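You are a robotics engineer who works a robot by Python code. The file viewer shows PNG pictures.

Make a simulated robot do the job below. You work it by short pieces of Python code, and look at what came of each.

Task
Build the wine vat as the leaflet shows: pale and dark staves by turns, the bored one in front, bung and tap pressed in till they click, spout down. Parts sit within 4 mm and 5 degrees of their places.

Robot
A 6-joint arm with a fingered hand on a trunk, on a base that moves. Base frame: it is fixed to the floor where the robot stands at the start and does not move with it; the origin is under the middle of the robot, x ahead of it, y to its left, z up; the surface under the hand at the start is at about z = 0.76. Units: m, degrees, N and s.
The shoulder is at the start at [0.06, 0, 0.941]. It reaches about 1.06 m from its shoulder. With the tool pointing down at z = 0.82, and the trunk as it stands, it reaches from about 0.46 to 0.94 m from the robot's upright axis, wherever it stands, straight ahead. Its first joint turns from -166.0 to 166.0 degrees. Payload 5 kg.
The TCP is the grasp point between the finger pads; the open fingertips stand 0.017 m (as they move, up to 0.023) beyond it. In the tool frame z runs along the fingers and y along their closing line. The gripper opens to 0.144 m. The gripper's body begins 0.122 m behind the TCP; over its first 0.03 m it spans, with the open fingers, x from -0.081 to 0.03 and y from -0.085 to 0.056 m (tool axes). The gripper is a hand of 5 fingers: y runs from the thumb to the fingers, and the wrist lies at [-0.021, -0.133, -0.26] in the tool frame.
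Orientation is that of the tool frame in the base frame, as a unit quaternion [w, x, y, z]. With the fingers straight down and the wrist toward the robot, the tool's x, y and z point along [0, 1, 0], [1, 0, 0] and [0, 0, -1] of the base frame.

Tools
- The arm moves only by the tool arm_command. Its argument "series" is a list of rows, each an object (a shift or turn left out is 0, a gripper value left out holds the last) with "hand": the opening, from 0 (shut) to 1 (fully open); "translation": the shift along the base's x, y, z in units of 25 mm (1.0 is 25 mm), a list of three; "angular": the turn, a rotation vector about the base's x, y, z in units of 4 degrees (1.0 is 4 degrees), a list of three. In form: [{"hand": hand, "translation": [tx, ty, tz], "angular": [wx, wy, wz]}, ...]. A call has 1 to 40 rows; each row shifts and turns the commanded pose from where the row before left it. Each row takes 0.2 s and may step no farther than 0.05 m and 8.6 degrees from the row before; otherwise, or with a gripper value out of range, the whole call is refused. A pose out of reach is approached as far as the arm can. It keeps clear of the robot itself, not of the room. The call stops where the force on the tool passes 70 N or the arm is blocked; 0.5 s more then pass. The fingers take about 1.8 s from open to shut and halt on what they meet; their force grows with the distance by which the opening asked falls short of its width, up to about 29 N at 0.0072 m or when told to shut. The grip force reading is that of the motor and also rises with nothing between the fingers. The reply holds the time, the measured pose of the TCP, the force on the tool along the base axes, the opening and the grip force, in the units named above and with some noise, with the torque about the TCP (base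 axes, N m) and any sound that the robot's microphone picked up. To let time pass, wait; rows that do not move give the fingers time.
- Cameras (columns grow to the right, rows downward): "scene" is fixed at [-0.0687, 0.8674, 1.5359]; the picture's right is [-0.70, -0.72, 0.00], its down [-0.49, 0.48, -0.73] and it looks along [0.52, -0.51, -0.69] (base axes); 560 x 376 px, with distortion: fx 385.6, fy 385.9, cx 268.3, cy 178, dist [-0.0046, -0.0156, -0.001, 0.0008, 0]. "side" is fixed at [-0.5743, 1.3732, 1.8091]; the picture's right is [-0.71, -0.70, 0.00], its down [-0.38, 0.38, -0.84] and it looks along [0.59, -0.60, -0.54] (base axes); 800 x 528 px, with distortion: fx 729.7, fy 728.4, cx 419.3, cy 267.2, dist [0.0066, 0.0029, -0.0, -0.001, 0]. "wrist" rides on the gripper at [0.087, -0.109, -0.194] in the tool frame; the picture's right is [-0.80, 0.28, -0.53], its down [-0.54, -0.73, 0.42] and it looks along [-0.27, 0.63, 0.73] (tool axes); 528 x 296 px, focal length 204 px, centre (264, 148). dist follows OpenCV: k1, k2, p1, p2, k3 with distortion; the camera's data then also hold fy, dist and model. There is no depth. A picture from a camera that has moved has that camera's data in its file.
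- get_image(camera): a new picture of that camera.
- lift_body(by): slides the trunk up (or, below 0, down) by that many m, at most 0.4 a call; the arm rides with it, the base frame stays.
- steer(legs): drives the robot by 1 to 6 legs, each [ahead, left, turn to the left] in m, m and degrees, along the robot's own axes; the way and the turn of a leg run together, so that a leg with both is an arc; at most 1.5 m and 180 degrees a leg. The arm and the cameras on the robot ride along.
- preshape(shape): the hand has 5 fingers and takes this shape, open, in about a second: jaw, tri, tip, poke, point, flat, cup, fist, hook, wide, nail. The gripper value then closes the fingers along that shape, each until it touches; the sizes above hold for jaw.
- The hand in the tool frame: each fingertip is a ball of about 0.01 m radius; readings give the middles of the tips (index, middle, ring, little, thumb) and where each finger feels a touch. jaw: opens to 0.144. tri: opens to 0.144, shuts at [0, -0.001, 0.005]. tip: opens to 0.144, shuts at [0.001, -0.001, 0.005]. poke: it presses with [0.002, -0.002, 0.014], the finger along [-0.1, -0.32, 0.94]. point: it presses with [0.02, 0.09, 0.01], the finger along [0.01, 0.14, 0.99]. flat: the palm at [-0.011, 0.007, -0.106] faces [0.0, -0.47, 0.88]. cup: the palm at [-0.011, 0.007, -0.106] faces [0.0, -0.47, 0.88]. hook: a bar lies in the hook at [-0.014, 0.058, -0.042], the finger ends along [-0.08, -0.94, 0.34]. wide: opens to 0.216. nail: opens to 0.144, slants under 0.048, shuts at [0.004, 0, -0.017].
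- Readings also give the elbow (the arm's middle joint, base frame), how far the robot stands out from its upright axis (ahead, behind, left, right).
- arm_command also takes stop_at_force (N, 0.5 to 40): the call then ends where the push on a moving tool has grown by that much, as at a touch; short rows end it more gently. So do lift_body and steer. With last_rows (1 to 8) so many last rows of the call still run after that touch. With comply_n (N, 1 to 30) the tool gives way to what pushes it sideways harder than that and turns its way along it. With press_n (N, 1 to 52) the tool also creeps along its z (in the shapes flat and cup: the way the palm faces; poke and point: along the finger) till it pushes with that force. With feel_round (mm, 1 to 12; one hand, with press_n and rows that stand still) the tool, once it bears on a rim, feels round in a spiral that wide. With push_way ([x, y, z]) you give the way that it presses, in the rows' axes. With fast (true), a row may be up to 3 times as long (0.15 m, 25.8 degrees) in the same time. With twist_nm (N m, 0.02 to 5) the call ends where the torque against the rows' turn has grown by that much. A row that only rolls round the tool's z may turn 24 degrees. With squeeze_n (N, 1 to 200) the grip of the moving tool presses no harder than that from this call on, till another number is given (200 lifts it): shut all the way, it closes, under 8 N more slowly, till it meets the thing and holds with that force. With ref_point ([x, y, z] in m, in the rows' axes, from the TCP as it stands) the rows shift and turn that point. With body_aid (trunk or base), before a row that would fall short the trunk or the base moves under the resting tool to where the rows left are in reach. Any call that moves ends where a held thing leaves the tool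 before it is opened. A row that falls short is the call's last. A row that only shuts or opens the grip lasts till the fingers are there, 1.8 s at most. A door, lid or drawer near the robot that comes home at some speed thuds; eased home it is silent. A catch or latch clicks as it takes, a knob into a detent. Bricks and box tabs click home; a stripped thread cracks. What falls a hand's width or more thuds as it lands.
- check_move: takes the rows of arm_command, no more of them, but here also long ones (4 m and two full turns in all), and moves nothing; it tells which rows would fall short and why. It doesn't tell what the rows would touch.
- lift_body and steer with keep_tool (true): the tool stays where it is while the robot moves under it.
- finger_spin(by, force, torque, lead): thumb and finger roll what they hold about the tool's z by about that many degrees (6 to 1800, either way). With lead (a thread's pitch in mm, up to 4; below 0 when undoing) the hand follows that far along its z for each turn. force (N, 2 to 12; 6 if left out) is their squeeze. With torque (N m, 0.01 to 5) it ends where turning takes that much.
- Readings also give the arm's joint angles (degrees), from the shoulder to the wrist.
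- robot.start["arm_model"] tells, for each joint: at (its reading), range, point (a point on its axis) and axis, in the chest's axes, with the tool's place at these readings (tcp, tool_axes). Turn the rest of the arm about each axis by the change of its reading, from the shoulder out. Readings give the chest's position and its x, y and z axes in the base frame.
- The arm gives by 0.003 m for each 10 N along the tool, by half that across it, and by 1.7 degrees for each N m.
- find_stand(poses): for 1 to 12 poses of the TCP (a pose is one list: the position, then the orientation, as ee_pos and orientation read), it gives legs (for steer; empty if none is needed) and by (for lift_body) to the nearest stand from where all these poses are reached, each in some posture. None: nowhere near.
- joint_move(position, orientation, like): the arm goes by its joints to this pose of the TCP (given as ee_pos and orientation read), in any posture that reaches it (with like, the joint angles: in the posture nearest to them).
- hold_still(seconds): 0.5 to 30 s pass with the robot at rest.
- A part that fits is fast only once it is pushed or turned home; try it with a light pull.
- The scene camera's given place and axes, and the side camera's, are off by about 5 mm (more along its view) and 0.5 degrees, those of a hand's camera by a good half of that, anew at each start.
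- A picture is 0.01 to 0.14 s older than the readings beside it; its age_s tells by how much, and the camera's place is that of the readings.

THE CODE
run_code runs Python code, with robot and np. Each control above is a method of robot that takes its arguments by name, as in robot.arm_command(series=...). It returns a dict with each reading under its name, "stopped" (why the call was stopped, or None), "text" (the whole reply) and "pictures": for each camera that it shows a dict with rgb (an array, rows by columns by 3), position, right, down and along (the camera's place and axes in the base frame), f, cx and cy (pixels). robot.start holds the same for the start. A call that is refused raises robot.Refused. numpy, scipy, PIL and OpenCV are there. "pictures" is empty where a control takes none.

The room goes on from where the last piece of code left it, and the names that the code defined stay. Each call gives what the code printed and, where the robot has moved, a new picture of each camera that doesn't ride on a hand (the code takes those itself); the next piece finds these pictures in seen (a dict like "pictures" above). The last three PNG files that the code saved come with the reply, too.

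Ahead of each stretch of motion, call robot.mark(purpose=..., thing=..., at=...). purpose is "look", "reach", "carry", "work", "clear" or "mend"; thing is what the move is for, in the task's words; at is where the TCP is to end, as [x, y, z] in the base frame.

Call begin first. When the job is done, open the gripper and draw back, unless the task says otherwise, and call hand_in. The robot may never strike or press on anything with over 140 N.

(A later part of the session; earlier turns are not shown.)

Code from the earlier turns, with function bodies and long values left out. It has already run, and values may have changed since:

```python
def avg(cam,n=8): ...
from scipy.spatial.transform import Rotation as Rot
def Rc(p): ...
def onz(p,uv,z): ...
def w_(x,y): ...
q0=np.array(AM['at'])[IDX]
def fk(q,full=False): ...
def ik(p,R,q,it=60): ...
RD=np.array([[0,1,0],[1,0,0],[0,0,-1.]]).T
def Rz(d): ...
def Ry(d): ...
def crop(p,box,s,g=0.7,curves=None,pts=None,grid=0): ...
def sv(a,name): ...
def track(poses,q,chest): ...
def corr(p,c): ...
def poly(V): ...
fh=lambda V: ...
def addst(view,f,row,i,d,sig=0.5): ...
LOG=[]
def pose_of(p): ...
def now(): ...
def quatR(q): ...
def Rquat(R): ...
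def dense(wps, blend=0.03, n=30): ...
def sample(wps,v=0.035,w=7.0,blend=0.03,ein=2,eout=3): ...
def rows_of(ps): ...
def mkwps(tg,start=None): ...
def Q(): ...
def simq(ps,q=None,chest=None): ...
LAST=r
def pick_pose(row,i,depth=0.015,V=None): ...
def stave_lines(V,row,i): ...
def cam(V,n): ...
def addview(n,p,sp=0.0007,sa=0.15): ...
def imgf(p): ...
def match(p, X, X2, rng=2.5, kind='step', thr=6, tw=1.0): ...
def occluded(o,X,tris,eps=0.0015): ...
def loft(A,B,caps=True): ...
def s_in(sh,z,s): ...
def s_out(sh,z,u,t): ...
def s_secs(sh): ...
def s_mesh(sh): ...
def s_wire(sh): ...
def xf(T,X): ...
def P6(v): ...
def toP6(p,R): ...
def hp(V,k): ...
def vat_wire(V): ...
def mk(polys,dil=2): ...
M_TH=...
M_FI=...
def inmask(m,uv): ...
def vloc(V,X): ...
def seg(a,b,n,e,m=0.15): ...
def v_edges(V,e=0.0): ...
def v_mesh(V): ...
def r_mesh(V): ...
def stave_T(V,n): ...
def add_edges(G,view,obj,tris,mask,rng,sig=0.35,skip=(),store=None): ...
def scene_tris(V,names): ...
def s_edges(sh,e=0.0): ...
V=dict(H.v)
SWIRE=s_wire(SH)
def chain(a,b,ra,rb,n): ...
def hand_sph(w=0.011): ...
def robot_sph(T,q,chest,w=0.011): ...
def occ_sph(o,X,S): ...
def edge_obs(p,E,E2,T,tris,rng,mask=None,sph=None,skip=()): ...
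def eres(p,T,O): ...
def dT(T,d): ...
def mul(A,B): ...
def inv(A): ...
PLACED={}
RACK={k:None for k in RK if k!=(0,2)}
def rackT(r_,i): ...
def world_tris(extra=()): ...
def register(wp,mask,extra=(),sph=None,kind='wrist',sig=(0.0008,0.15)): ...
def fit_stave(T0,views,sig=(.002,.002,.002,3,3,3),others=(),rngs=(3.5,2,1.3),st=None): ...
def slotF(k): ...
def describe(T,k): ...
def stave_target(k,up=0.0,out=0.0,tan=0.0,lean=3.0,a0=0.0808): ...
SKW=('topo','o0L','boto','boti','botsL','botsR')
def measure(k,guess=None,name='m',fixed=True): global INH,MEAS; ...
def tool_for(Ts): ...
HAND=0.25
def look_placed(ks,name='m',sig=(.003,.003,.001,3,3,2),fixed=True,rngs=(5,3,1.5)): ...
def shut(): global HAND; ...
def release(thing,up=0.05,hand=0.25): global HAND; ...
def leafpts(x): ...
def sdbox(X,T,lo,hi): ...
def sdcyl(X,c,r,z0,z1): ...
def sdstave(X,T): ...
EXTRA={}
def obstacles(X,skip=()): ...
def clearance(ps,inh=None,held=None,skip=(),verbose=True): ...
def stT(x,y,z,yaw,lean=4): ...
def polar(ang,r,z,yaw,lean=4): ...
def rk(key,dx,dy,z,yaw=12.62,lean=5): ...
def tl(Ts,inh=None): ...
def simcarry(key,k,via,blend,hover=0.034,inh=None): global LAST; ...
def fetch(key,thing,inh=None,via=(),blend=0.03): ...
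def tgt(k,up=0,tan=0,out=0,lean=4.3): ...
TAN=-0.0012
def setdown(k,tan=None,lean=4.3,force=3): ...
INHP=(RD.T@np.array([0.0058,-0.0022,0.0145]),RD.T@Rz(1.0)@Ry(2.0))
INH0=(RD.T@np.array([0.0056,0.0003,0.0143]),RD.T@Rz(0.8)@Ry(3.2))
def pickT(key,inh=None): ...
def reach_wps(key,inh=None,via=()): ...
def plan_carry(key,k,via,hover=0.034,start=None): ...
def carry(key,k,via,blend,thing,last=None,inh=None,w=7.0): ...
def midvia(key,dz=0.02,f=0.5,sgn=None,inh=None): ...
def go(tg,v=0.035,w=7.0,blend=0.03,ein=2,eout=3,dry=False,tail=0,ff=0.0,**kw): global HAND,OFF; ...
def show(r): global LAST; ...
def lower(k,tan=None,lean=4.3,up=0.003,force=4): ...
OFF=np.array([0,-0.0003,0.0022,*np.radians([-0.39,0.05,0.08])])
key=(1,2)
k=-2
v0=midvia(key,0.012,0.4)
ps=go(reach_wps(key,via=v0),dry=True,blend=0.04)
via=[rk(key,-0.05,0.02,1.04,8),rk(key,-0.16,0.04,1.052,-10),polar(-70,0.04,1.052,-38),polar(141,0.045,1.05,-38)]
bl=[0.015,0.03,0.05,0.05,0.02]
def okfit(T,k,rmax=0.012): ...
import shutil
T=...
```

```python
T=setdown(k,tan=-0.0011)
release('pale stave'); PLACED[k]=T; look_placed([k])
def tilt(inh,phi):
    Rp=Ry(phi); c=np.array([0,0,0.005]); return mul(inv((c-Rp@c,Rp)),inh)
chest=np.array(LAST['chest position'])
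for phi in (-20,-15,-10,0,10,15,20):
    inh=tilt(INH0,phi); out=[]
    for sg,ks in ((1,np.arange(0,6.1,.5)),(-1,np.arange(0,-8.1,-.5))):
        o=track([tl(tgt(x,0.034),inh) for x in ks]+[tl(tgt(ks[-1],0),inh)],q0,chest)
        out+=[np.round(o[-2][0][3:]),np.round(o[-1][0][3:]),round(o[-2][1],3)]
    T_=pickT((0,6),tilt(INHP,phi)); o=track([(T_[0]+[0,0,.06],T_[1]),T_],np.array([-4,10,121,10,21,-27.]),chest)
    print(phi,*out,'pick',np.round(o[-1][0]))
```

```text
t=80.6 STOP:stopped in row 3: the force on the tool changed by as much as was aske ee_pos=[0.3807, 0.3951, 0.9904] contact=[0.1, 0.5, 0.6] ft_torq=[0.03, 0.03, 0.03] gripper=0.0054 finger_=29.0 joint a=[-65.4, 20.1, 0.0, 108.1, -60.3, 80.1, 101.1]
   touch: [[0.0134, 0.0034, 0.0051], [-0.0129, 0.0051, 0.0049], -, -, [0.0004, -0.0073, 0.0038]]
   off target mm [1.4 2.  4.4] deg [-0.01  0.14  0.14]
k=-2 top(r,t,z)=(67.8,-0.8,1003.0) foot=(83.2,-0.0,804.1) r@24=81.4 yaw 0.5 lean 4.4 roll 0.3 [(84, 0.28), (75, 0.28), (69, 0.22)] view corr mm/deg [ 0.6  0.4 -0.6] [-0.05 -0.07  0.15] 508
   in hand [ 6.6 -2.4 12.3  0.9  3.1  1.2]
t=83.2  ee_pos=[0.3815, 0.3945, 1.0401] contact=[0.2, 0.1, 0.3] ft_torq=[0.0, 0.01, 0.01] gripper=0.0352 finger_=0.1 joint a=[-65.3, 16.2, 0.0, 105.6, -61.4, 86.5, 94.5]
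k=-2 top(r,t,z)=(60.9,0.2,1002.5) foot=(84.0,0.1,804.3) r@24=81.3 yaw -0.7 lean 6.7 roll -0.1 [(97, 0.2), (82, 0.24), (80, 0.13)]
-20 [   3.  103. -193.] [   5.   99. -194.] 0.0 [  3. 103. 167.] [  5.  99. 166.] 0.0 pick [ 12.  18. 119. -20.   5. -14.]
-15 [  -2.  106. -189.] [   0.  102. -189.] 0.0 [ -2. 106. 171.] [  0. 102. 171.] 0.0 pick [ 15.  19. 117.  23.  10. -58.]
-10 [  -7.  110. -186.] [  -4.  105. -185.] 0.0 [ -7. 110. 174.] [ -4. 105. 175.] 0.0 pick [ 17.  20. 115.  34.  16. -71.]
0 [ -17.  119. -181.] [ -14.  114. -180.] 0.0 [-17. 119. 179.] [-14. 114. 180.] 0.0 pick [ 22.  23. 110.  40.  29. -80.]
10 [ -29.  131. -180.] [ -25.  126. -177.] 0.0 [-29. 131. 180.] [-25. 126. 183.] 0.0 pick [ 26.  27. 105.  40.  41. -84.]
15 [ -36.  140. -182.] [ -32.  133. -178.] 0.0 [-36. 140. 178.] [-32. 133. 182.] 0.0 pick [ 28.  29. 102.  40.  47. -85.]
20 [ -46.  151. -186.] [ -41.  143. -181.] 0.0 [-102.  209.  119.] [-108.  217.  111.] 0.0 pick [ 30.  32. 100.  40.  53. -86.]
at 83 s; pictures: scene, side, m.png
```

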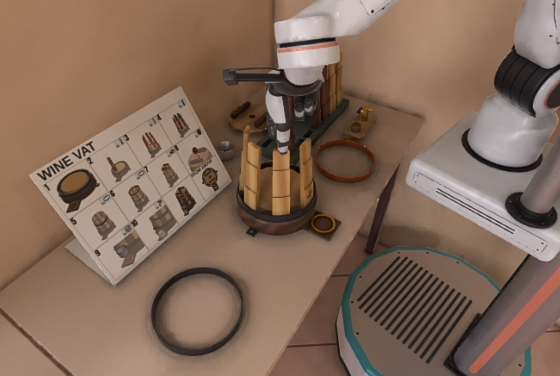

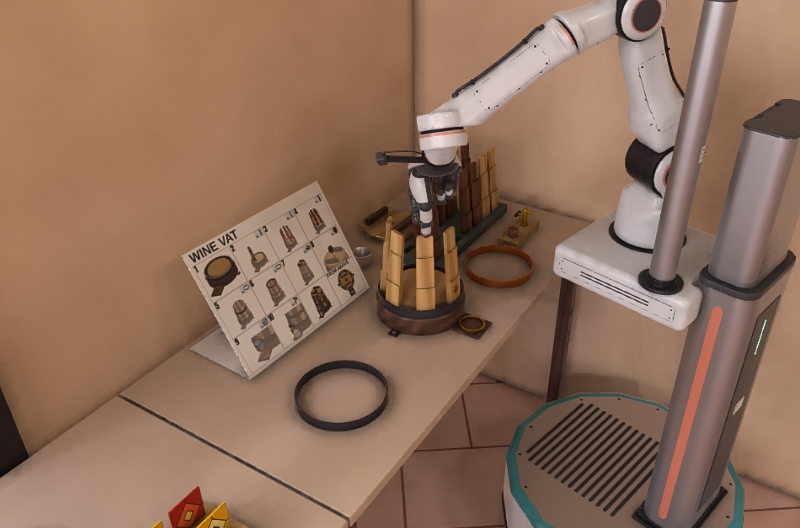

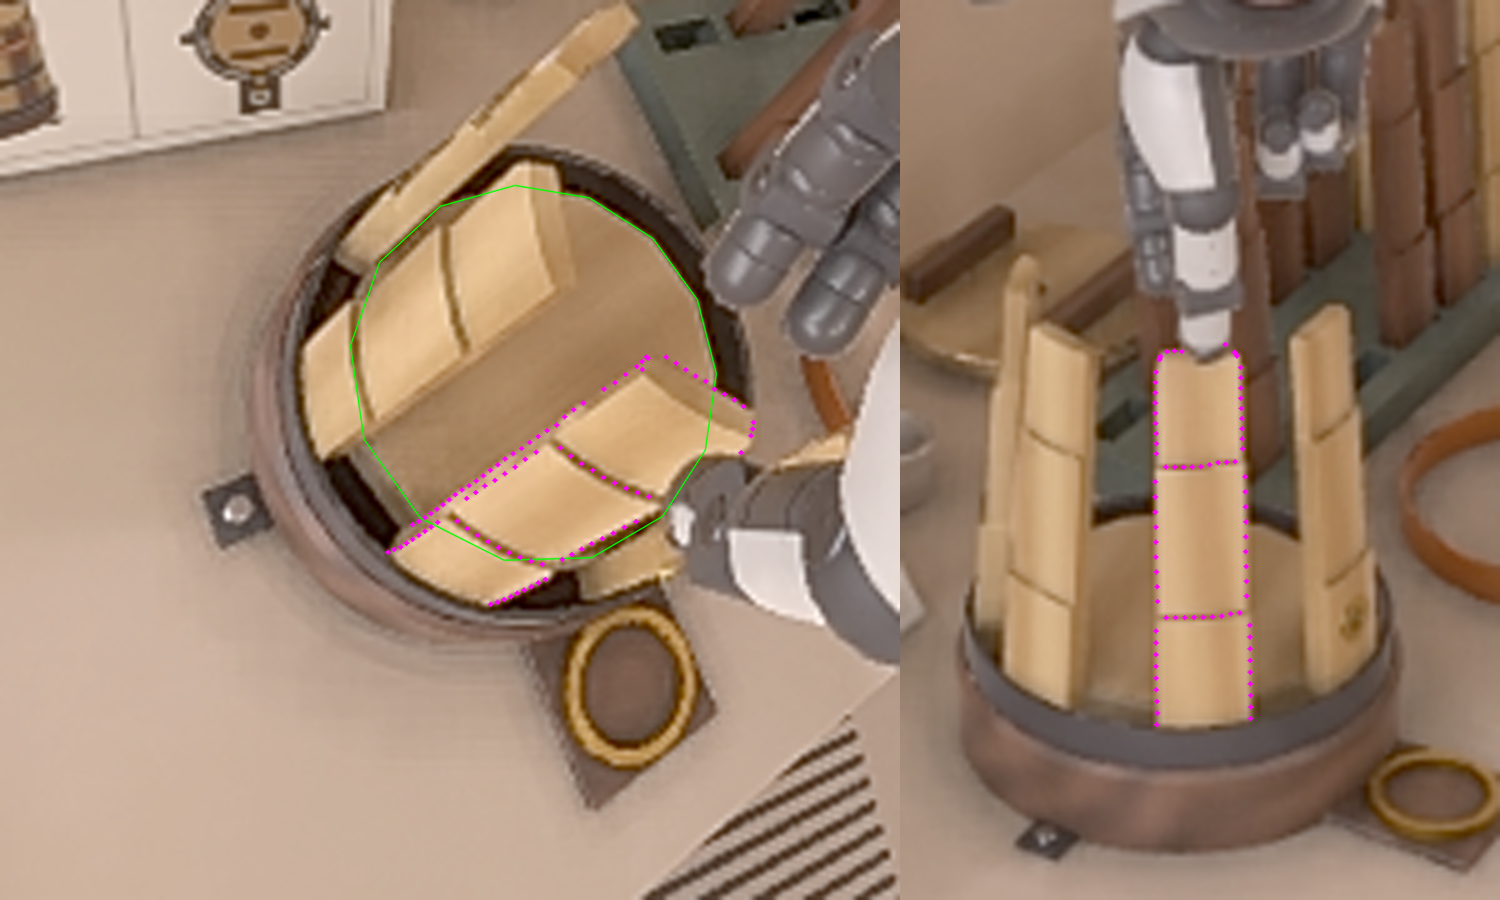

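```python
Tp=PLACED.pop(k)
p,R=mul(tgt(k,0,0.0,0.0005,5.0),inv(INH0))
robot.mark(purpose='mend',thing='pale stave',at=[float(x) for x in p])
go([(p,R,0.25)],v=0.025); shut()
Tt=now(); Tn=mul(tgt(k,0.0025,-0.0011,-0.001,4.2),inv(INH0))
T=measure(k,mul(inv(Tt),tgt(k,0,0,0.001,5.0)))
go([tool_for(tgt(k,0.0025,-0.0011,-0.001,4.2))],v=0.003,w=1,ein=0,eout=0)
T=measure(k)
```

```text
t=84.6  ee_pos=[0.3833, 0.3917, 0.9889] contact=[0.2, -0.1, -0.9] ft_torq=[0.04, -0.01, -0.02] gripper=0.0352 finger_=0.1 joint a=[-65.0, 19.7, 0.0, 109.0, -60.1, 78.9, 102.3]
   off target mm [ 0.6  0.8 -0.6] deg [-0.24 -0.04 -0.16]
t=86.5  ee_pos=[0.3834, 0.3916, 0.9889] contact=[-1.6, -0.8, 0.2] ft_torq=[0.03, -0.01, -0.01] gripper=0.0062 finger_=28.6 joint a=[-64.9, 19.6, 0.0, 109.0, -60.0, 78.8, 102.3]
   mean force: [-0.01, -0.15, 0.15] | touch: [[0.0127, 0.0051, 0.0055], [-0.0114, 0.0052, 0.0046], -, -, [-0.0001, -0.0055, 0.0035]]
k=-2 top(r,t,z)=(63.3,0.4,1003.2) foot=(83.5,0.9,804.7) r@24=81.1 yaw -0.2 lean 5.8 roll 0.1 [(88, 0.22), (74, 0.19), (71, 0.21)] view corr mm/deg [ 0.9 -0.2 -0.2] [-0.14  0.03  0.01] 507
   in hand [ 7.3 -0.  14.5  0.7  4.3  0.2]
t=87.2  ee_pos=[0.38, 0.3918, 0.9916] contact=[0.3, 1.0, -0.6] ft_torq=[-0.01, 0.04, 0.0] gripper=0.0061 finger_=29.0 joint a=[-66.0, 19.9, 0.0, 108.8, -61.4, 80.6, 102.8]
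   touch: [[0.0132, 0.005, 0.0051], [-0.0121, 0.0059, 0.0047], -, -, [-0.0007, -0.0057, 0.0046]]
   off target mm [ 0.7 -0.8  1.5] deg [ 0.13  0.12 -0.24]
k=-2 top(r,t,z)=(66.9,-1.2,1005.8) foot=(83.2,-0.2,806.9) r@24=81.2 yaw 0.2 lean 4.7 roll 0.3 [(89, 0.23), (74, 0.21), (70, 0.24)] view corr mm/deg [-0.   0.6 -0.2] [-0.07  0.   -0.  ] 505
   in hand [ 7.5  0.  14.3  1.1  4.5  0.5]
at 87 s; pictures: scene, side, m.png
```

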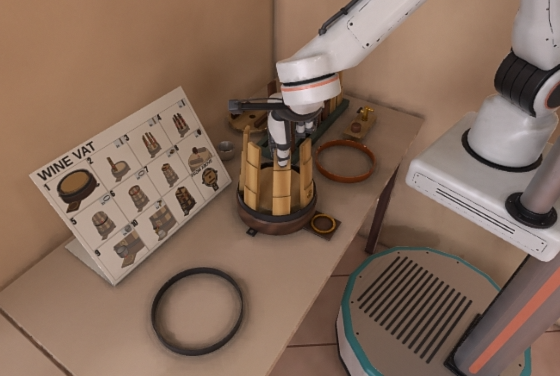

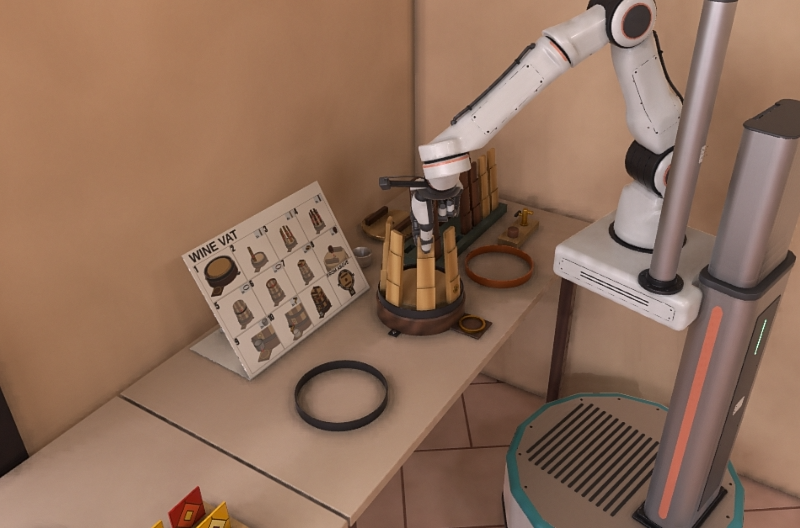

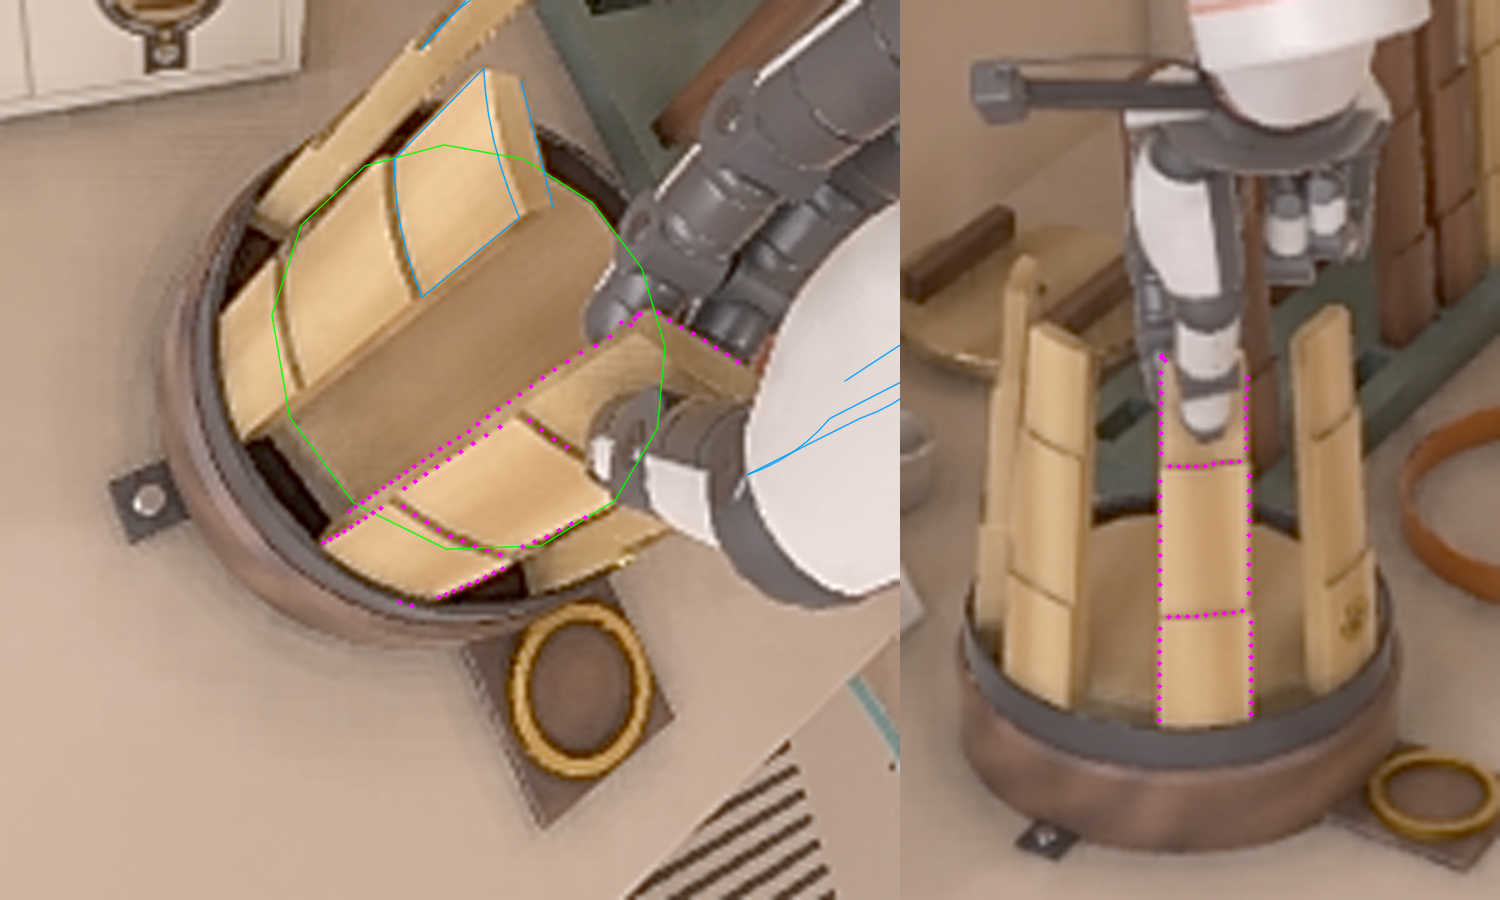

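```python
def setdown(k,tan=None,lean=3.4,out=-0.002,force=3):
    tan=TAN if tan is None else tan
    r=go([tool_for(tgt(k,0.002,tan,out,lean)),tool_for(tgt(k,-0.004,tan,out,lean))],v=0.003,w=1,ein=0,eout=0,blend=0,stop_at_force=force)
    return measure(k)
T=setdown(k,tan=-0.001)
release('pale stave'); PLACED[k]=T; look_placed([k])
```

```text
t=88.6 STOP:stopped in row 4: the force on the tool changed by as much as was aske ee_pos=[0.3788, 0.3927, 0.9889] contact=[0.3, 0.2, -0.7] ft_torq=[0.02, 0.03, -0.02] gripper=0.0059 finger_=28.9 joint a=[-66.8, 20.8, 0.0, 108.3, -62.6, 81.8, 103.3]
   touch: [[0.014, 0.0049, 0.006], [-0.012, 0.0058, 0.0042], -, -, [0.0004, -0.0063, 0.0037]]
   off target mm [-0.1  0.9  3.8] deg [ 0.09  0.   -0.03]
k=-2 top(r,t,z)=(68.6,-1.3,1003.2) foot=(82.9,-0.2,804.3) r@24=81.2 yaw -0.2 lean 4.1 roll 0.3 [(86, 0.22), (73, 0.2), (69, 0.22)] view corr mm/deg [ 0.8  0.2 -0.4] [-0.1  -0.04  0.04] 498
   in hand [ 7.9 -0.4 13.9  1.   5.2  0.8]
t=91.2  ee_pos=[0.3774, 0.3941, 1.0388] contact=[0.3, 0.7, 0.6] ft_torq=[-0.02, -0.01, -0.02] gripper=0.035 finger_=0.1 joint a=[-67.0, 16.9, 0.0, 106.0, -63.7, 88.2, 96.9]
k=-2 top(r,t,z)=(67.0,-0.1,1002.6) foot=(82.8,-0.4,803.7) r@24=80.9 yaw -0.1 lean 4.5 roll -0.1 [(97, 0.24), (80, 0.18), (78, 0.19)]
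at 91 s; pictures: scene, side, m.png
```

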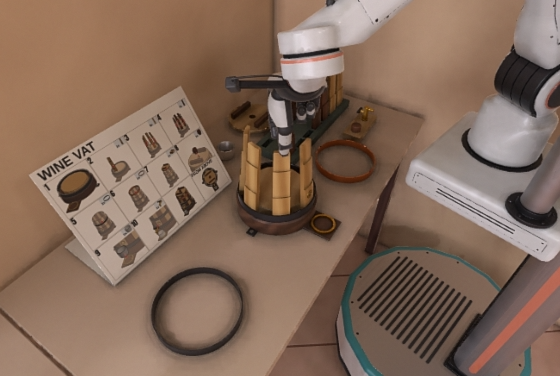

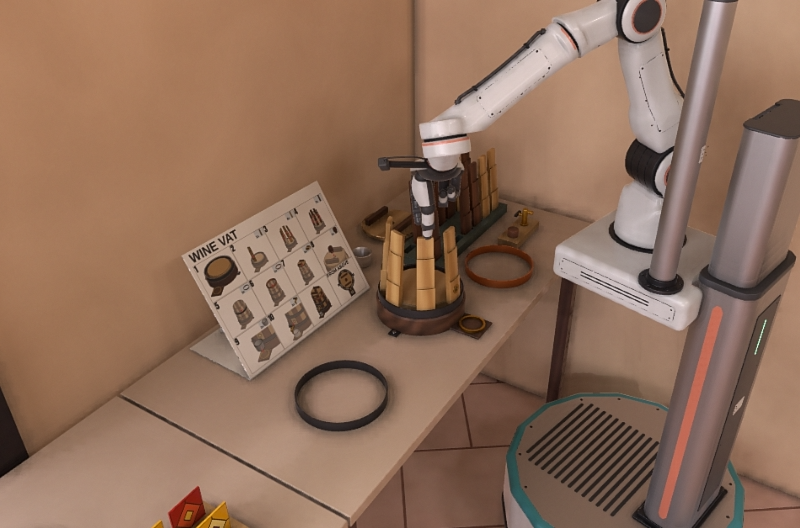

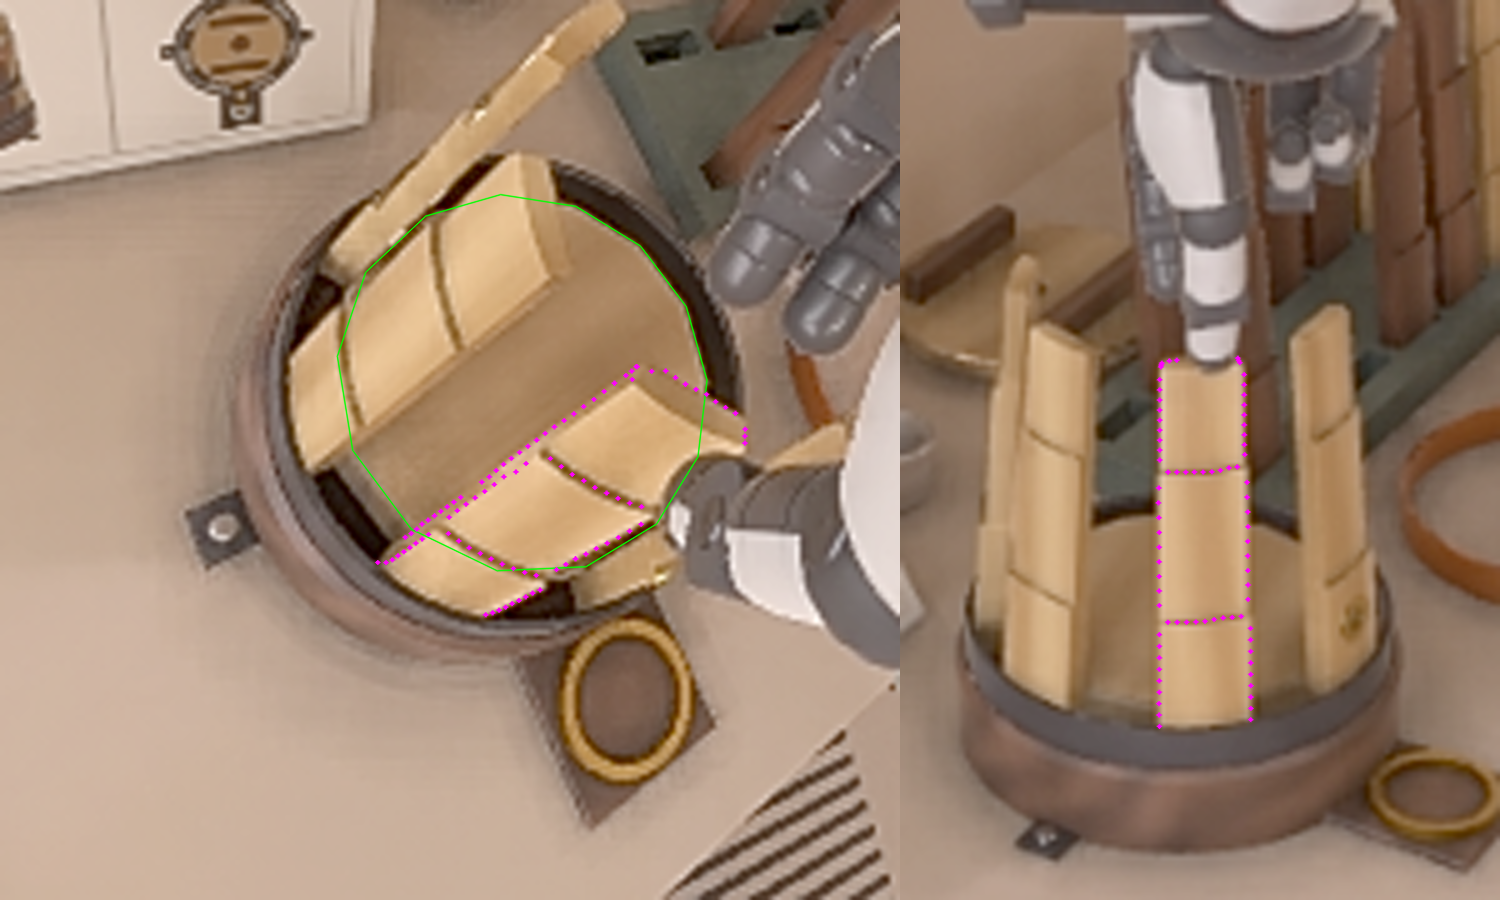

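```python
def allik(T,chest,n=60,seed=0):
    rs=np.random.RandomState(seed);S=[]
    for i in range(n):
        q=np.array([np.degrees(-np.arctan2(T[0][1]-chest[1],T[0][0]-chest[0])),20,100,*rs.uniform(-180,180,3)])
        q,e,_=ik(T[0]-chest,T[1],q,100); q=(q+180)%360-180
        if e<1e-4 and not any(np.abs(q-s).max()<1 for s in S): S.append(q)
    return [s for s in S if s[2]>0 and abs(s[0])<120]
for nm,T_ in [('k6',tl(tgt(6,0))),('k6h',tl(tgt(6,0.034))),('k5',tl(tgt(5,0))),('k7',tl(tgt(7,0))),('k4',tl(tgt(4,0))),('k2',tl(tgt(2,0))),('k1',tl(tgt(1,0))),('F5',pickT((0,5))),('F6',pickT((0,6))),('B5',pickT((1,5)))]:
    print(nm,[np.round(s) for s in allik(T_,chest,25)])
```

```text
k6 [array([ -29.,   44.,   71.,  -14.,  114., -180.]), array([ -29.,   44.,   71., -119., -114.,   75.])]
k6h [array([-29.,  42.,  69., -17., 119., 179.]), array([ -29.,   42.,   69., -116., -119.,   80.])]
k5 [array([ -23.,   33.,   88.,    4.,   94., -158.]), array([ -23.,   33.,   88., -120.,  -94.,   79.])]
k7 [array([-36.,  52.,  57., -34., 131., 155.]), array([ -36.,   52.,   57., -118., -131.,   71.])]
k4 [array([ -20.,   22.,  107.,   20.,   74., -139.]), array([ -20.,   22.,  107., -118.,  -74.,   82.])]
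k2 [array([-27.,  -2., 137.,  48.,  29., -92.]), array([ -27.,   -2.,  137., -117.,  -29.,  103.])]
k1 [array([-41.,  -7., 143., -16.,  11.,  13.]), array([ -41.,   -7.,  143.,  170.,  -11., -162.])]
F5 [array([ 16.,  19., 116.,  42.,  24., -76.]), array([  16.,   19.,  116., -126.,  -24.,  116.])]
F6 [array([ 22.,  23., 110.,  40.,  29., -80.]), array([  22.,   23.,  110., -126.,  -29.,  114.])]
B5 [array([ 12.,  29., 101.,  29.,  26., -60.]), array([  12.,   29.,  101., -138.,  -26.,  133.])]
at 91 s; pictures: none, as the robot has not moved
```

```python
def jpath(qa,qb,n=20,hand=0.28):
    chest=np.array(LAST['chest position']);out=[];zs=[]
    for t in np.linspace(0,1,n):
        q=qa+(qb-qa)*t;p,R=fk(q);T_=(p+chest,R);S=robot_sph(T_,q,chest,hand*0.144);D=obstacles(S[:,:3]);m=min((float((v-S[:,3]).min()),k) for k,v in D.items())
        out.append('%s:%d'%(m[1],m[0]*1000));zs.append(T_[0])
    print(' '.join(out));print(np.round(np.array(zs)[::3],3).tolist())
key=(0,5);k=6
Tp=pickT(key); pre=(Tp[0]-Tp[1][:,2]*0.09,Tp[1])
qb=ik(pre[0]-chest,pre[1],[16,19,116,-126,-24,116])[0]; print(qb,Q())
jpath(Q(),qb)
def simcarry(key,k,via,blend,hover=0.034,qs=(-4,10,121,10,21,-27.)):
    global LAST
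    T=pickT(key); keep=dict(RACK); RACK.pop(key)
    q=track([(T[0]+[0,0,.06],T[1]),T],np.array(qs,float),np.array(LAST['chest position']))[-1][0]
    L0=LAST; LAST=dict(LAST); LAST['joint angles']=list(np.insert(q,2,0))
    ps=sample([(a[0],a[1],0.0) for a in [T]+plan_carry(key,k,via,hover)],blend=blend,ein=3)
    print(simq(ps)); clearance(ps,INH0); LAST=L0; RACK.clear(); RACK.update(keep)
via=[rk(key,-0.065,0.005,1.04,20),rk((0,0),-0.085,0.0,1.052,100),polar(-25,0.085,1.05,160)]; bl=[0.015,0.04,0.05,0.025]
simcarry(key,k,via,bl,qs=qb)
```

```text
[  15.9789   11.592   111.4403 -139.9699  -34.6076  137.6766] [-67.   16.9 106.  -63.7  88.2  96.9]
p-2:27 p-4:28 p-6:38 p-6:46 p-6:74 p-6:110 leaf:120 leaf:128 leaf:138 leaf:156 r11:161 r11:153 r11:146 r11:135 r11:126 r13:106 r13:91 r14:82 r04:70 r05:62
[[0.377, 0.394, 1.039], [0.538, 0.369, 1.072], [0.657, 0.322, 1.108], [0.73, 0.256, 1.128], [0.756, 0.172, 1.123], [0.735, 0.071, 1.093], [0.664, -0.045, 1.053]]
n=27 err=0.0000 minsv=0.047 margin=25 maxstep=7 end=[ -29.   42.   69. -116. -119.   80.]
r04:13/rack:-16 r04:13/rack:-9 r04:14/rack:7 r04:24/r04:12 r04:41/r04:33 r04:58/r04:52 r04:61/r04:51 r04:62/r04:48 r03:64/r04:47 r03:65/r03:45 r03:66/r03:44 r03:74/r03:43 r03:88/r03:49 r00:84/r03:59 r00:77/r00:60 r00:75/r00:43 r00:75/r00:34 r00:74/r00:25 r00:74/r00:18 r00:70/r00:12 r00:69/r00:23 r00:73/r00:34 r00:81/vat:28 p-6:67/vat:25 p-6:51/vat:23 p-6:38/vat:20 p-6:26/vat:14 p-6:20/vat:11
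at 91 s; pictures: none, as the robot has not moved
```

```python
pw=cam(V,'W0'); print([onz(pw,w_(*u),0.7594) for u in [(230,95),(400,170),(560,245),(690,305)]])
via=[rk(key,-0.065,0.005,1.04,20),rk((0,0),-0.11,0.02,1.052,105),polar(-25,0.085,1.05,160)]; bl=[0.015,0.04,0.04,0.025]
simcarry(key,k,via,bl,qs=qb)
print([onz(cam(V,'S0'),u,0.7594) for u in [(0,488),(100,407),(190,343),(370,212),(596,224),(350,520)]])
```

```text
[array([0.8201, 0.4363, 0.7594]), array([0.8673, 0.2877, 0.7594]), array([0.9188, 0.1016, 0.7594]), array([ 0.9746, -0.0935,  0.7594])]
n=27 err=0.0000 minsv=0.047 margin=24 maxstep=7 end=[ -29.   42.   69. -116. -119.   80.]
r04:13/rack:-16 r04:13/rack:-9 r04:14/rack:7 r04:24/r04:12 r04:41/r04:33 r04:59/r04:54 r04:63/r04:54 r04:65/r04:53 r03:68/r04:54 r03:70/r03:54 r03:73/r03:55 r03:82/r03:56 r03:97/r03:64 r00:93/r03:73 r00:89/r00:72 r00:91/r00:62 r00:93/r00:57 r00:92/r00:49 r00:91/r00:40 r00:84/r00:30 r00:80/r00:35 r00:80/vat:29 p-6:82/vat:25 p-6:67/vat:24 p-6:51/vat:23 p-6:38/vat:20 p-6:26/vat:14 p-6:20/vat:11
[array([0.5885, 1.2727, 0.7594]), array([0.6617, 1.0528, 0.7594]), array([0.7173, 0.8142, 0.7594]), array([0.8938, 0.1011, 0.7594]), array([ 0.3673, -0.3156,  0.7594]), array([0.0865, 0.8768, 0.7594])]
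at 91 s; pictures: none, as the robot has not moved
```

```python
EXTRA['wall']=lambda X:(np.array([0.8673,0.2877])-X[:,:2])@Rz(14)[:2,0]
EXTRA['wallR']=lambda X:(X[:,:2]-np.array([0.367,-0.316]))@Rz(12.6)[:2,1]
def jmove(T,q):
    r=robot.joint_move(position=[float(x) for x in T[0]],orientation=Rquat(T[1]),like=[float(x) for x in np.insert(q,2,0)]); show(r); return r
robot.mark(purpose='reach',thing='pale stave',at=[float(x) for x in Tp[0]])
r=jmove(pre,qb)
if not r['stopped'] and Q()[4]<0:
    go([(Tp[0],Tp[1],0.25)],v=0.03); r=shut(); assert 0.003<r['gripper_width']<0.012; RACK.pop(key)
    T=carry(key,k,via,bl,'pale stave')
```

```text
t=97.3  ee_pos=[0.6297, -0.0851, 1.0415] contact=[0.6, -0.1, 0.2] ft_torq=[0.03, 0.01, -0.02] gripper=0.0352 finger_=0.0 joint a=[15.9, 11.4, 0.0, 111.5, -140.1, -34.7, 137.9]
t=98.9  ee_pos=[0.6241, -0.0881, 0.9495] contact=[0.9, -0.5, -0.4] ft_torq=[0.05, -0.04, 0.03] gripper=0.0352 finger_=0.0 joint a=[16.3, 19.1, 0.0, 116.2, -126.0, -23.7, 116.1]
   off target mm [-1.6 -0.6 -1.8] deg [-0.    0.3   0.17]
t=100.4  ee_pos=[0.6243, -0.0882, 0.9496] contact=[0.3, -0.4, 0.4] ft_torq=[-0.01, -0.03, 0.0] gripper=0.0063 finger_=28.7 joint a=[16.3, 19.0, 0.0, 116.2, -125.9, -23.7, 116.0]
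   mean force: [-0.08, 0.02, -0.01] | touch: [[0.012, 0.0023, 0.0043], [-0.0124, 0.0039, 0.0046], -, -, [-0.0001, -0.0088, 0.0038]]
t=106.9  ee_pos=[0.5133, 0.3334, 1.0248] contact=[0.4, -0.3, 0.2] ft_torq=[0.03, 0.01, 0.0] gripper=0.0043 finger_=28.7 joint a=[-28.8, 42.5, 0.0, 68.0, -115.2, -120.2, 80.7]
   touch: [[0.0123, 0.0025, 0.0051], [-0.0131, 0.0043, 0.0048], -, -, [0.0002, -0.0087, 0.0037]]
   off target mm [3.5 0.1 1.1] deg [ 0.04  0.36 -0.11]
k=6 top(r,t,z)=(74.6,-4.3,1040.0) foot=(83.0,-5.5,840.6) r@24=82.0 yaw 0.1 lean 2.4 roll -0.3 [(90, 0.23), (57, 0.25), (70, 0.24)] view corr mm/deg [-0.8  3.6 -0.4] [-0.42 -0.03 -0.08] 460
   in hand [ 3.9 -1.6 17.4  0.8  2.  -0.5]
at 107 s; pictures: scene, side, m.png
```

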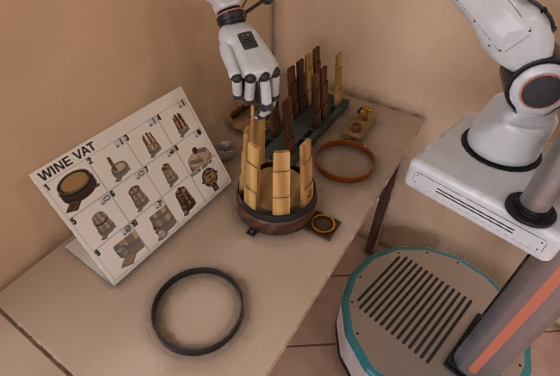

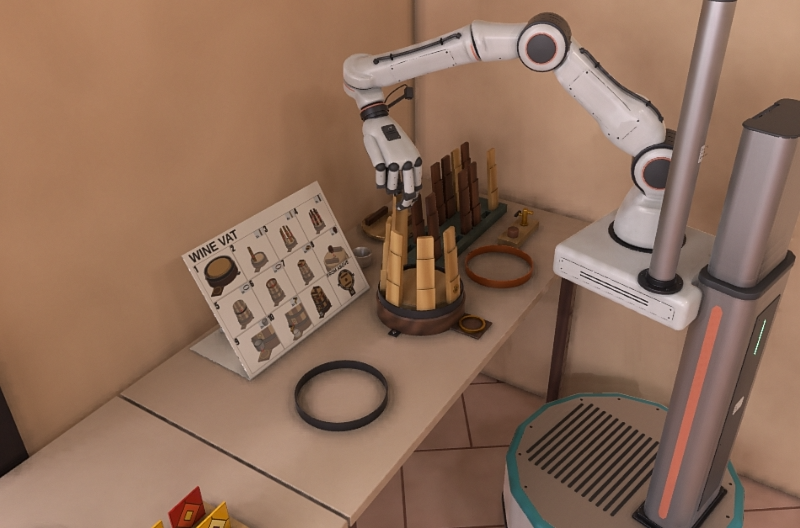

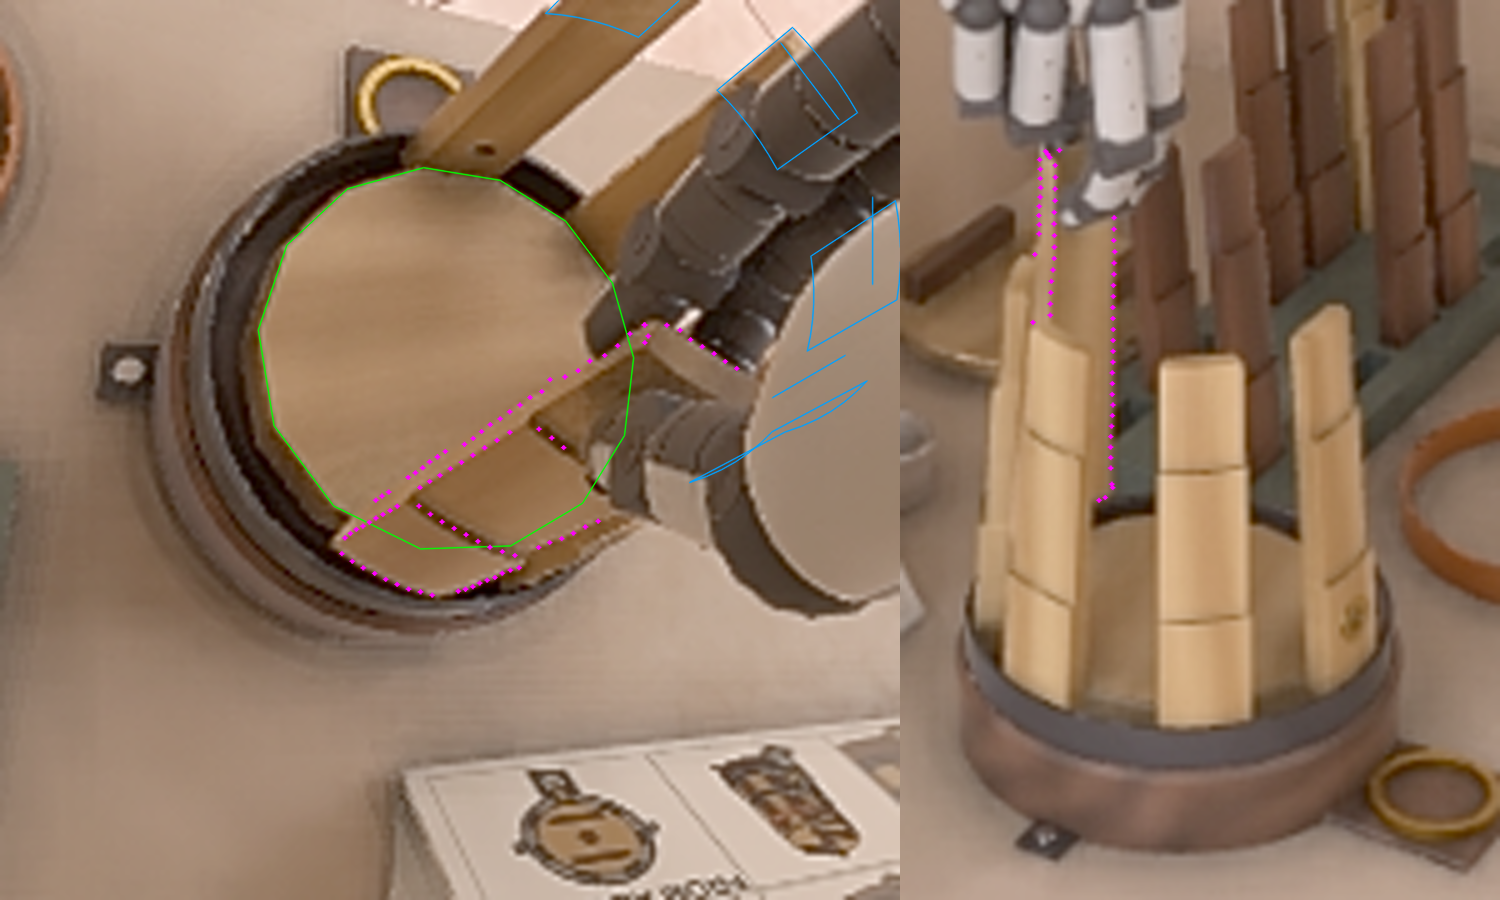

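```python
wp=avg('wrist',6); keepP=dict(PLACED)
for use in (False,True):
    if not use: PLACED.clear()
    else: PLACED.update(keepP)
    pw,d,n=register(wp,M_FI,[T]+([] if use else list(keepP.values())))
    T1,info=fit_stave(T,[(pw,M_TH,None,SKW)],(.002,.002,.002,3,3,3),rngs=(3,1.5))
    print(use,np.round(d[:3]*1e3,1),np.round(np.degrees(d[3:]),2),n,describe(T1,k),info, np.round(toP6(*[RD@x for x in mul(inv(pose_of(corr(pw,-V['wrist']))),T1)])*[1e3,1e3,1e3,1,1,1],1))
    if not use: pw0=pw
cvs=[poly(V)]+[(xf(P_,c),(0,160,255)) for P_ in PLACED.values() for c in SWIRE]+[(xf(T1,c),(255,255,0)) for c in SWIRE]
sv(crop(pw0,(140,80,320,260),7,0.55,cvs),'a.png')
sv(crop(corr(wp,V['wrist']),(140,80,320,260),7,0.55,cvs),'b.png')
```

```text
False [-0.2  0.2 -0.9] [ 0.08 -0.09 -0.51] 278 k=6 top(r,t,z)=(74.2,-4.0,1041.9) foot=(83.3,-4.2,842.6) r@24=82.2 yaw -0.6 lean 2.6 roll -0.1 [(90, 0.22)] [ 3.7 -1.8 17.8  0.7  2.  -0.4]
True [-0.8  3.5 -0.4] [-0.42 -0.03 -0.08] 457 k=6 top(r,t,z)=(74.9,-4.4,1040.5) foot=(83.1,-5.1,841.2) r@24=82.1 yaw 0.0 lean 2.3 roll -0.2 [(90, 0.22)] [ 3.6 -1.7 18.1  0.8  2.  -0.4]
at 107 s; pictures: a.png, b.png
```

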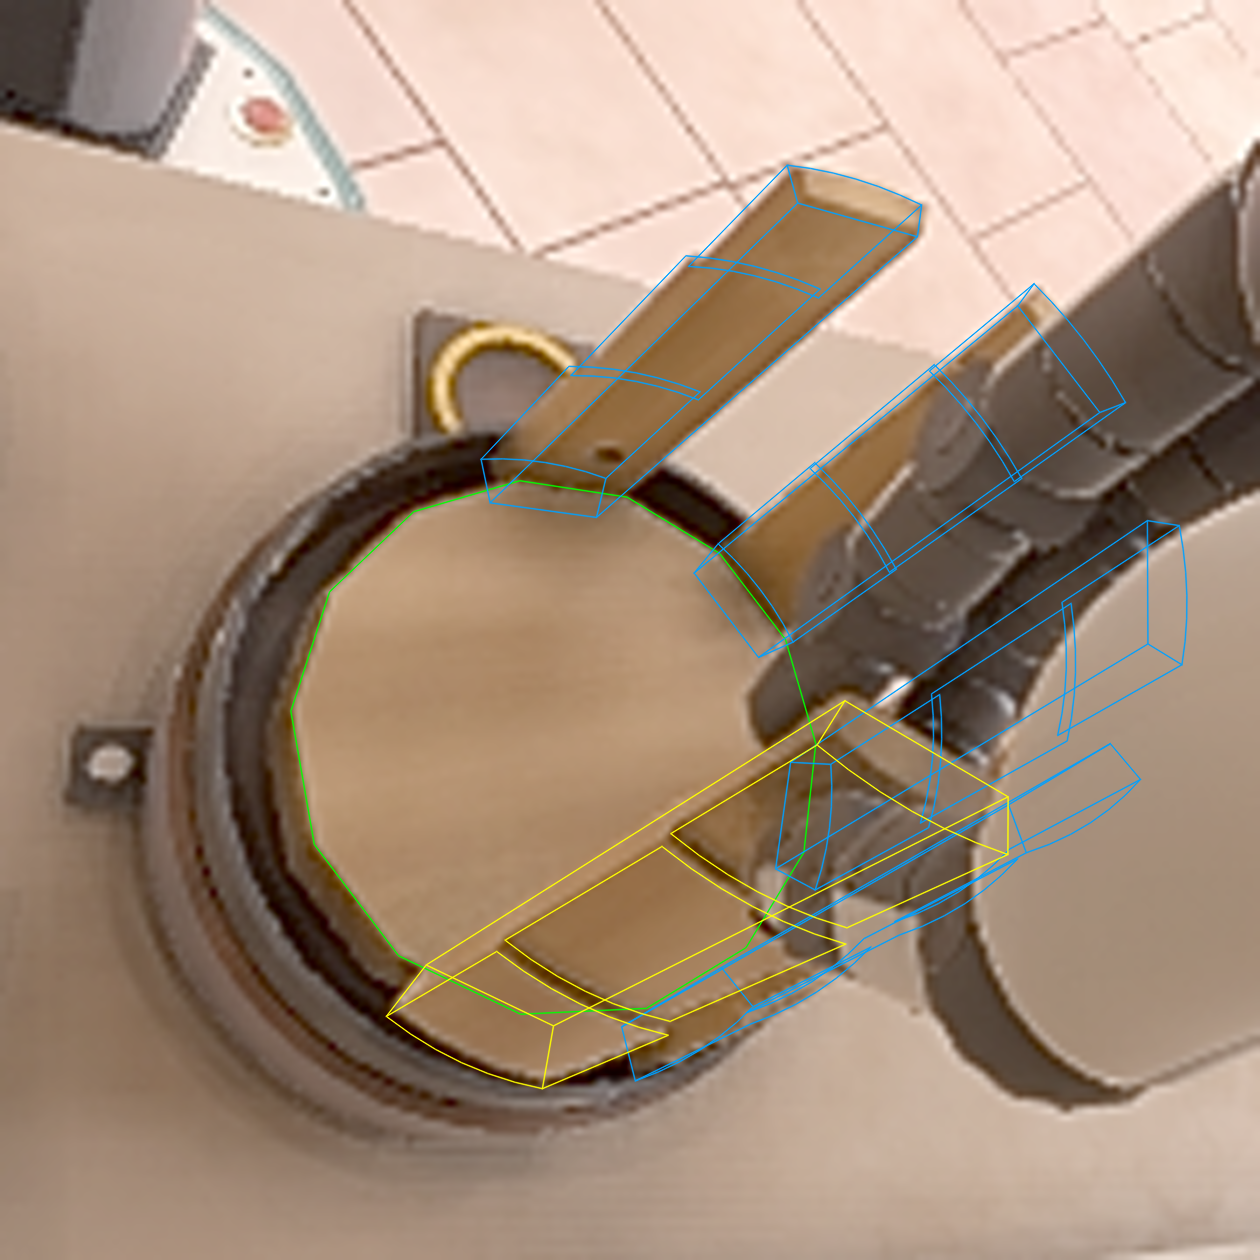

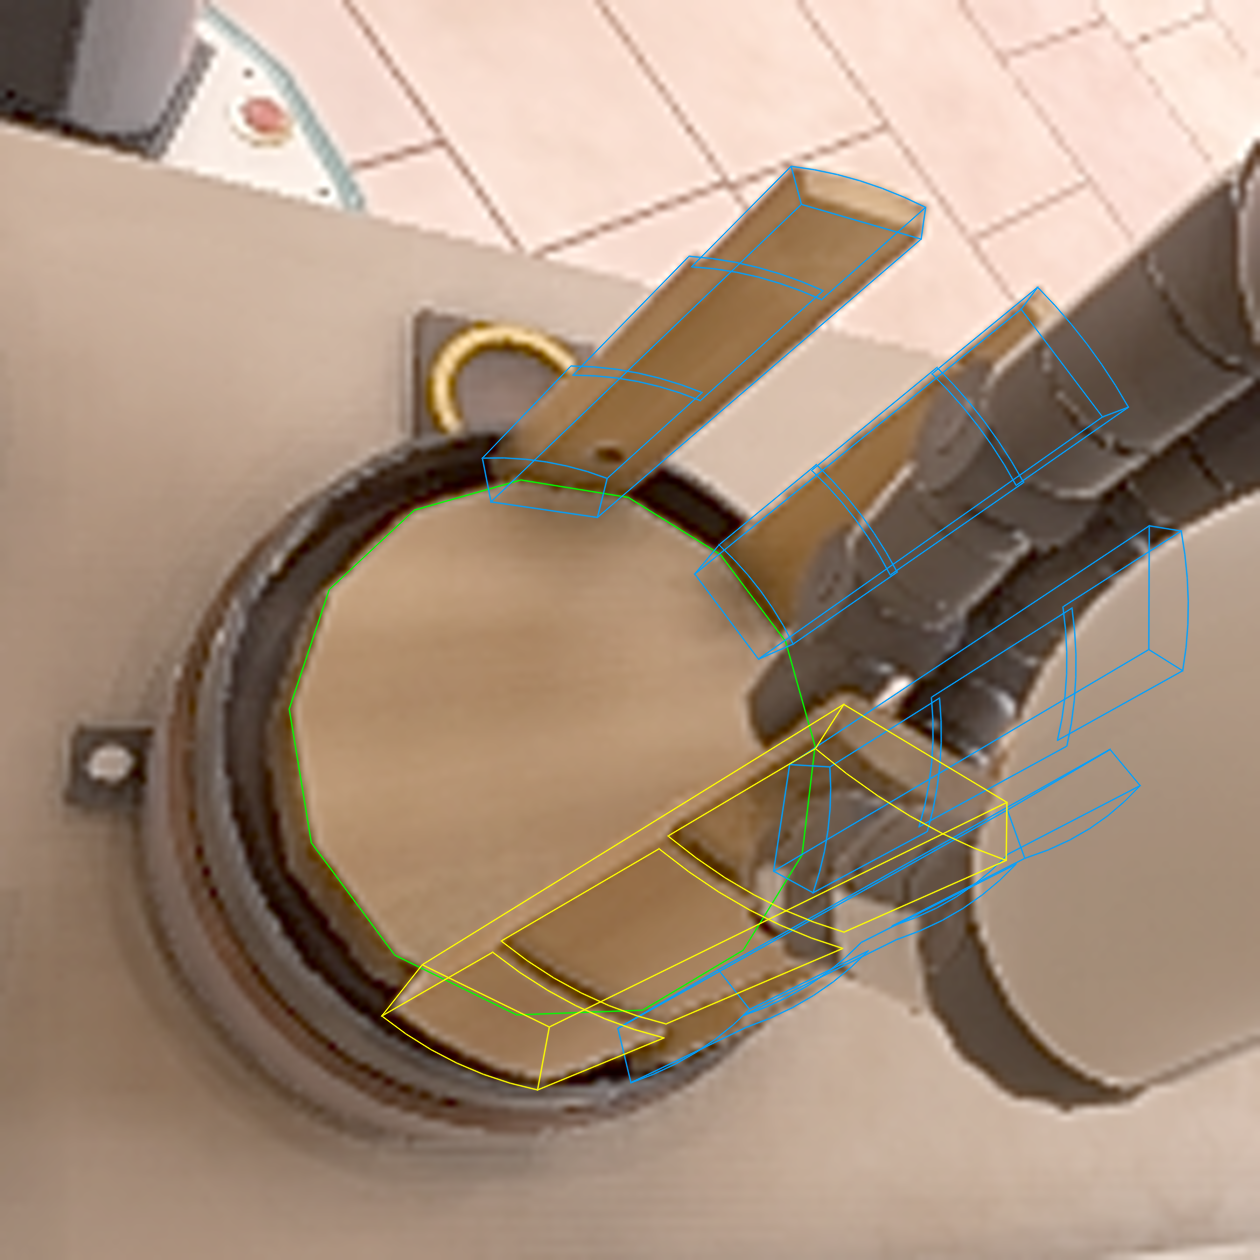

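```python
T=lower(k,up=0.0035)
```

```text
t=108.9  ee_pos=[0.5083, 0.3324, 0.9913] contact=[0.1, -0.6, -0.1] ft_torq=[0.0, -0.04, 0.01] gripper=0.0043 finger_=28.7 joint a=[-29.4, 42.4, 0.0, 72.3, -120.2, -112.5, 75.4]
   touch: [[0.012, 0.003, 0.0052], [-0.0131, 0.0042, 0.0047], -, -, [-0.0005, -0.0086, 0.0043]]
   off target mm [ 2.1 -0.2  0.5] deg [0.15 0.51 0.08]
k=6 top(r,t,z)=(69.6,-1.7,1007.0) foot=(83.3,-2.8,808.0) r@24=81.7 yaw 0.4 lean 4.0 roll -0.3 [(80, 0.3), (47, 0.2), (47, 0.25)] view corr mm/deg [-0.6  4.4 -0.3] [-0.6  -0.22  0.01] 423
   in hand [ 4.1 -1.  17.4  1.1  2.4 -0.6]
at 109 s; pictures: scene, side, m.png
```

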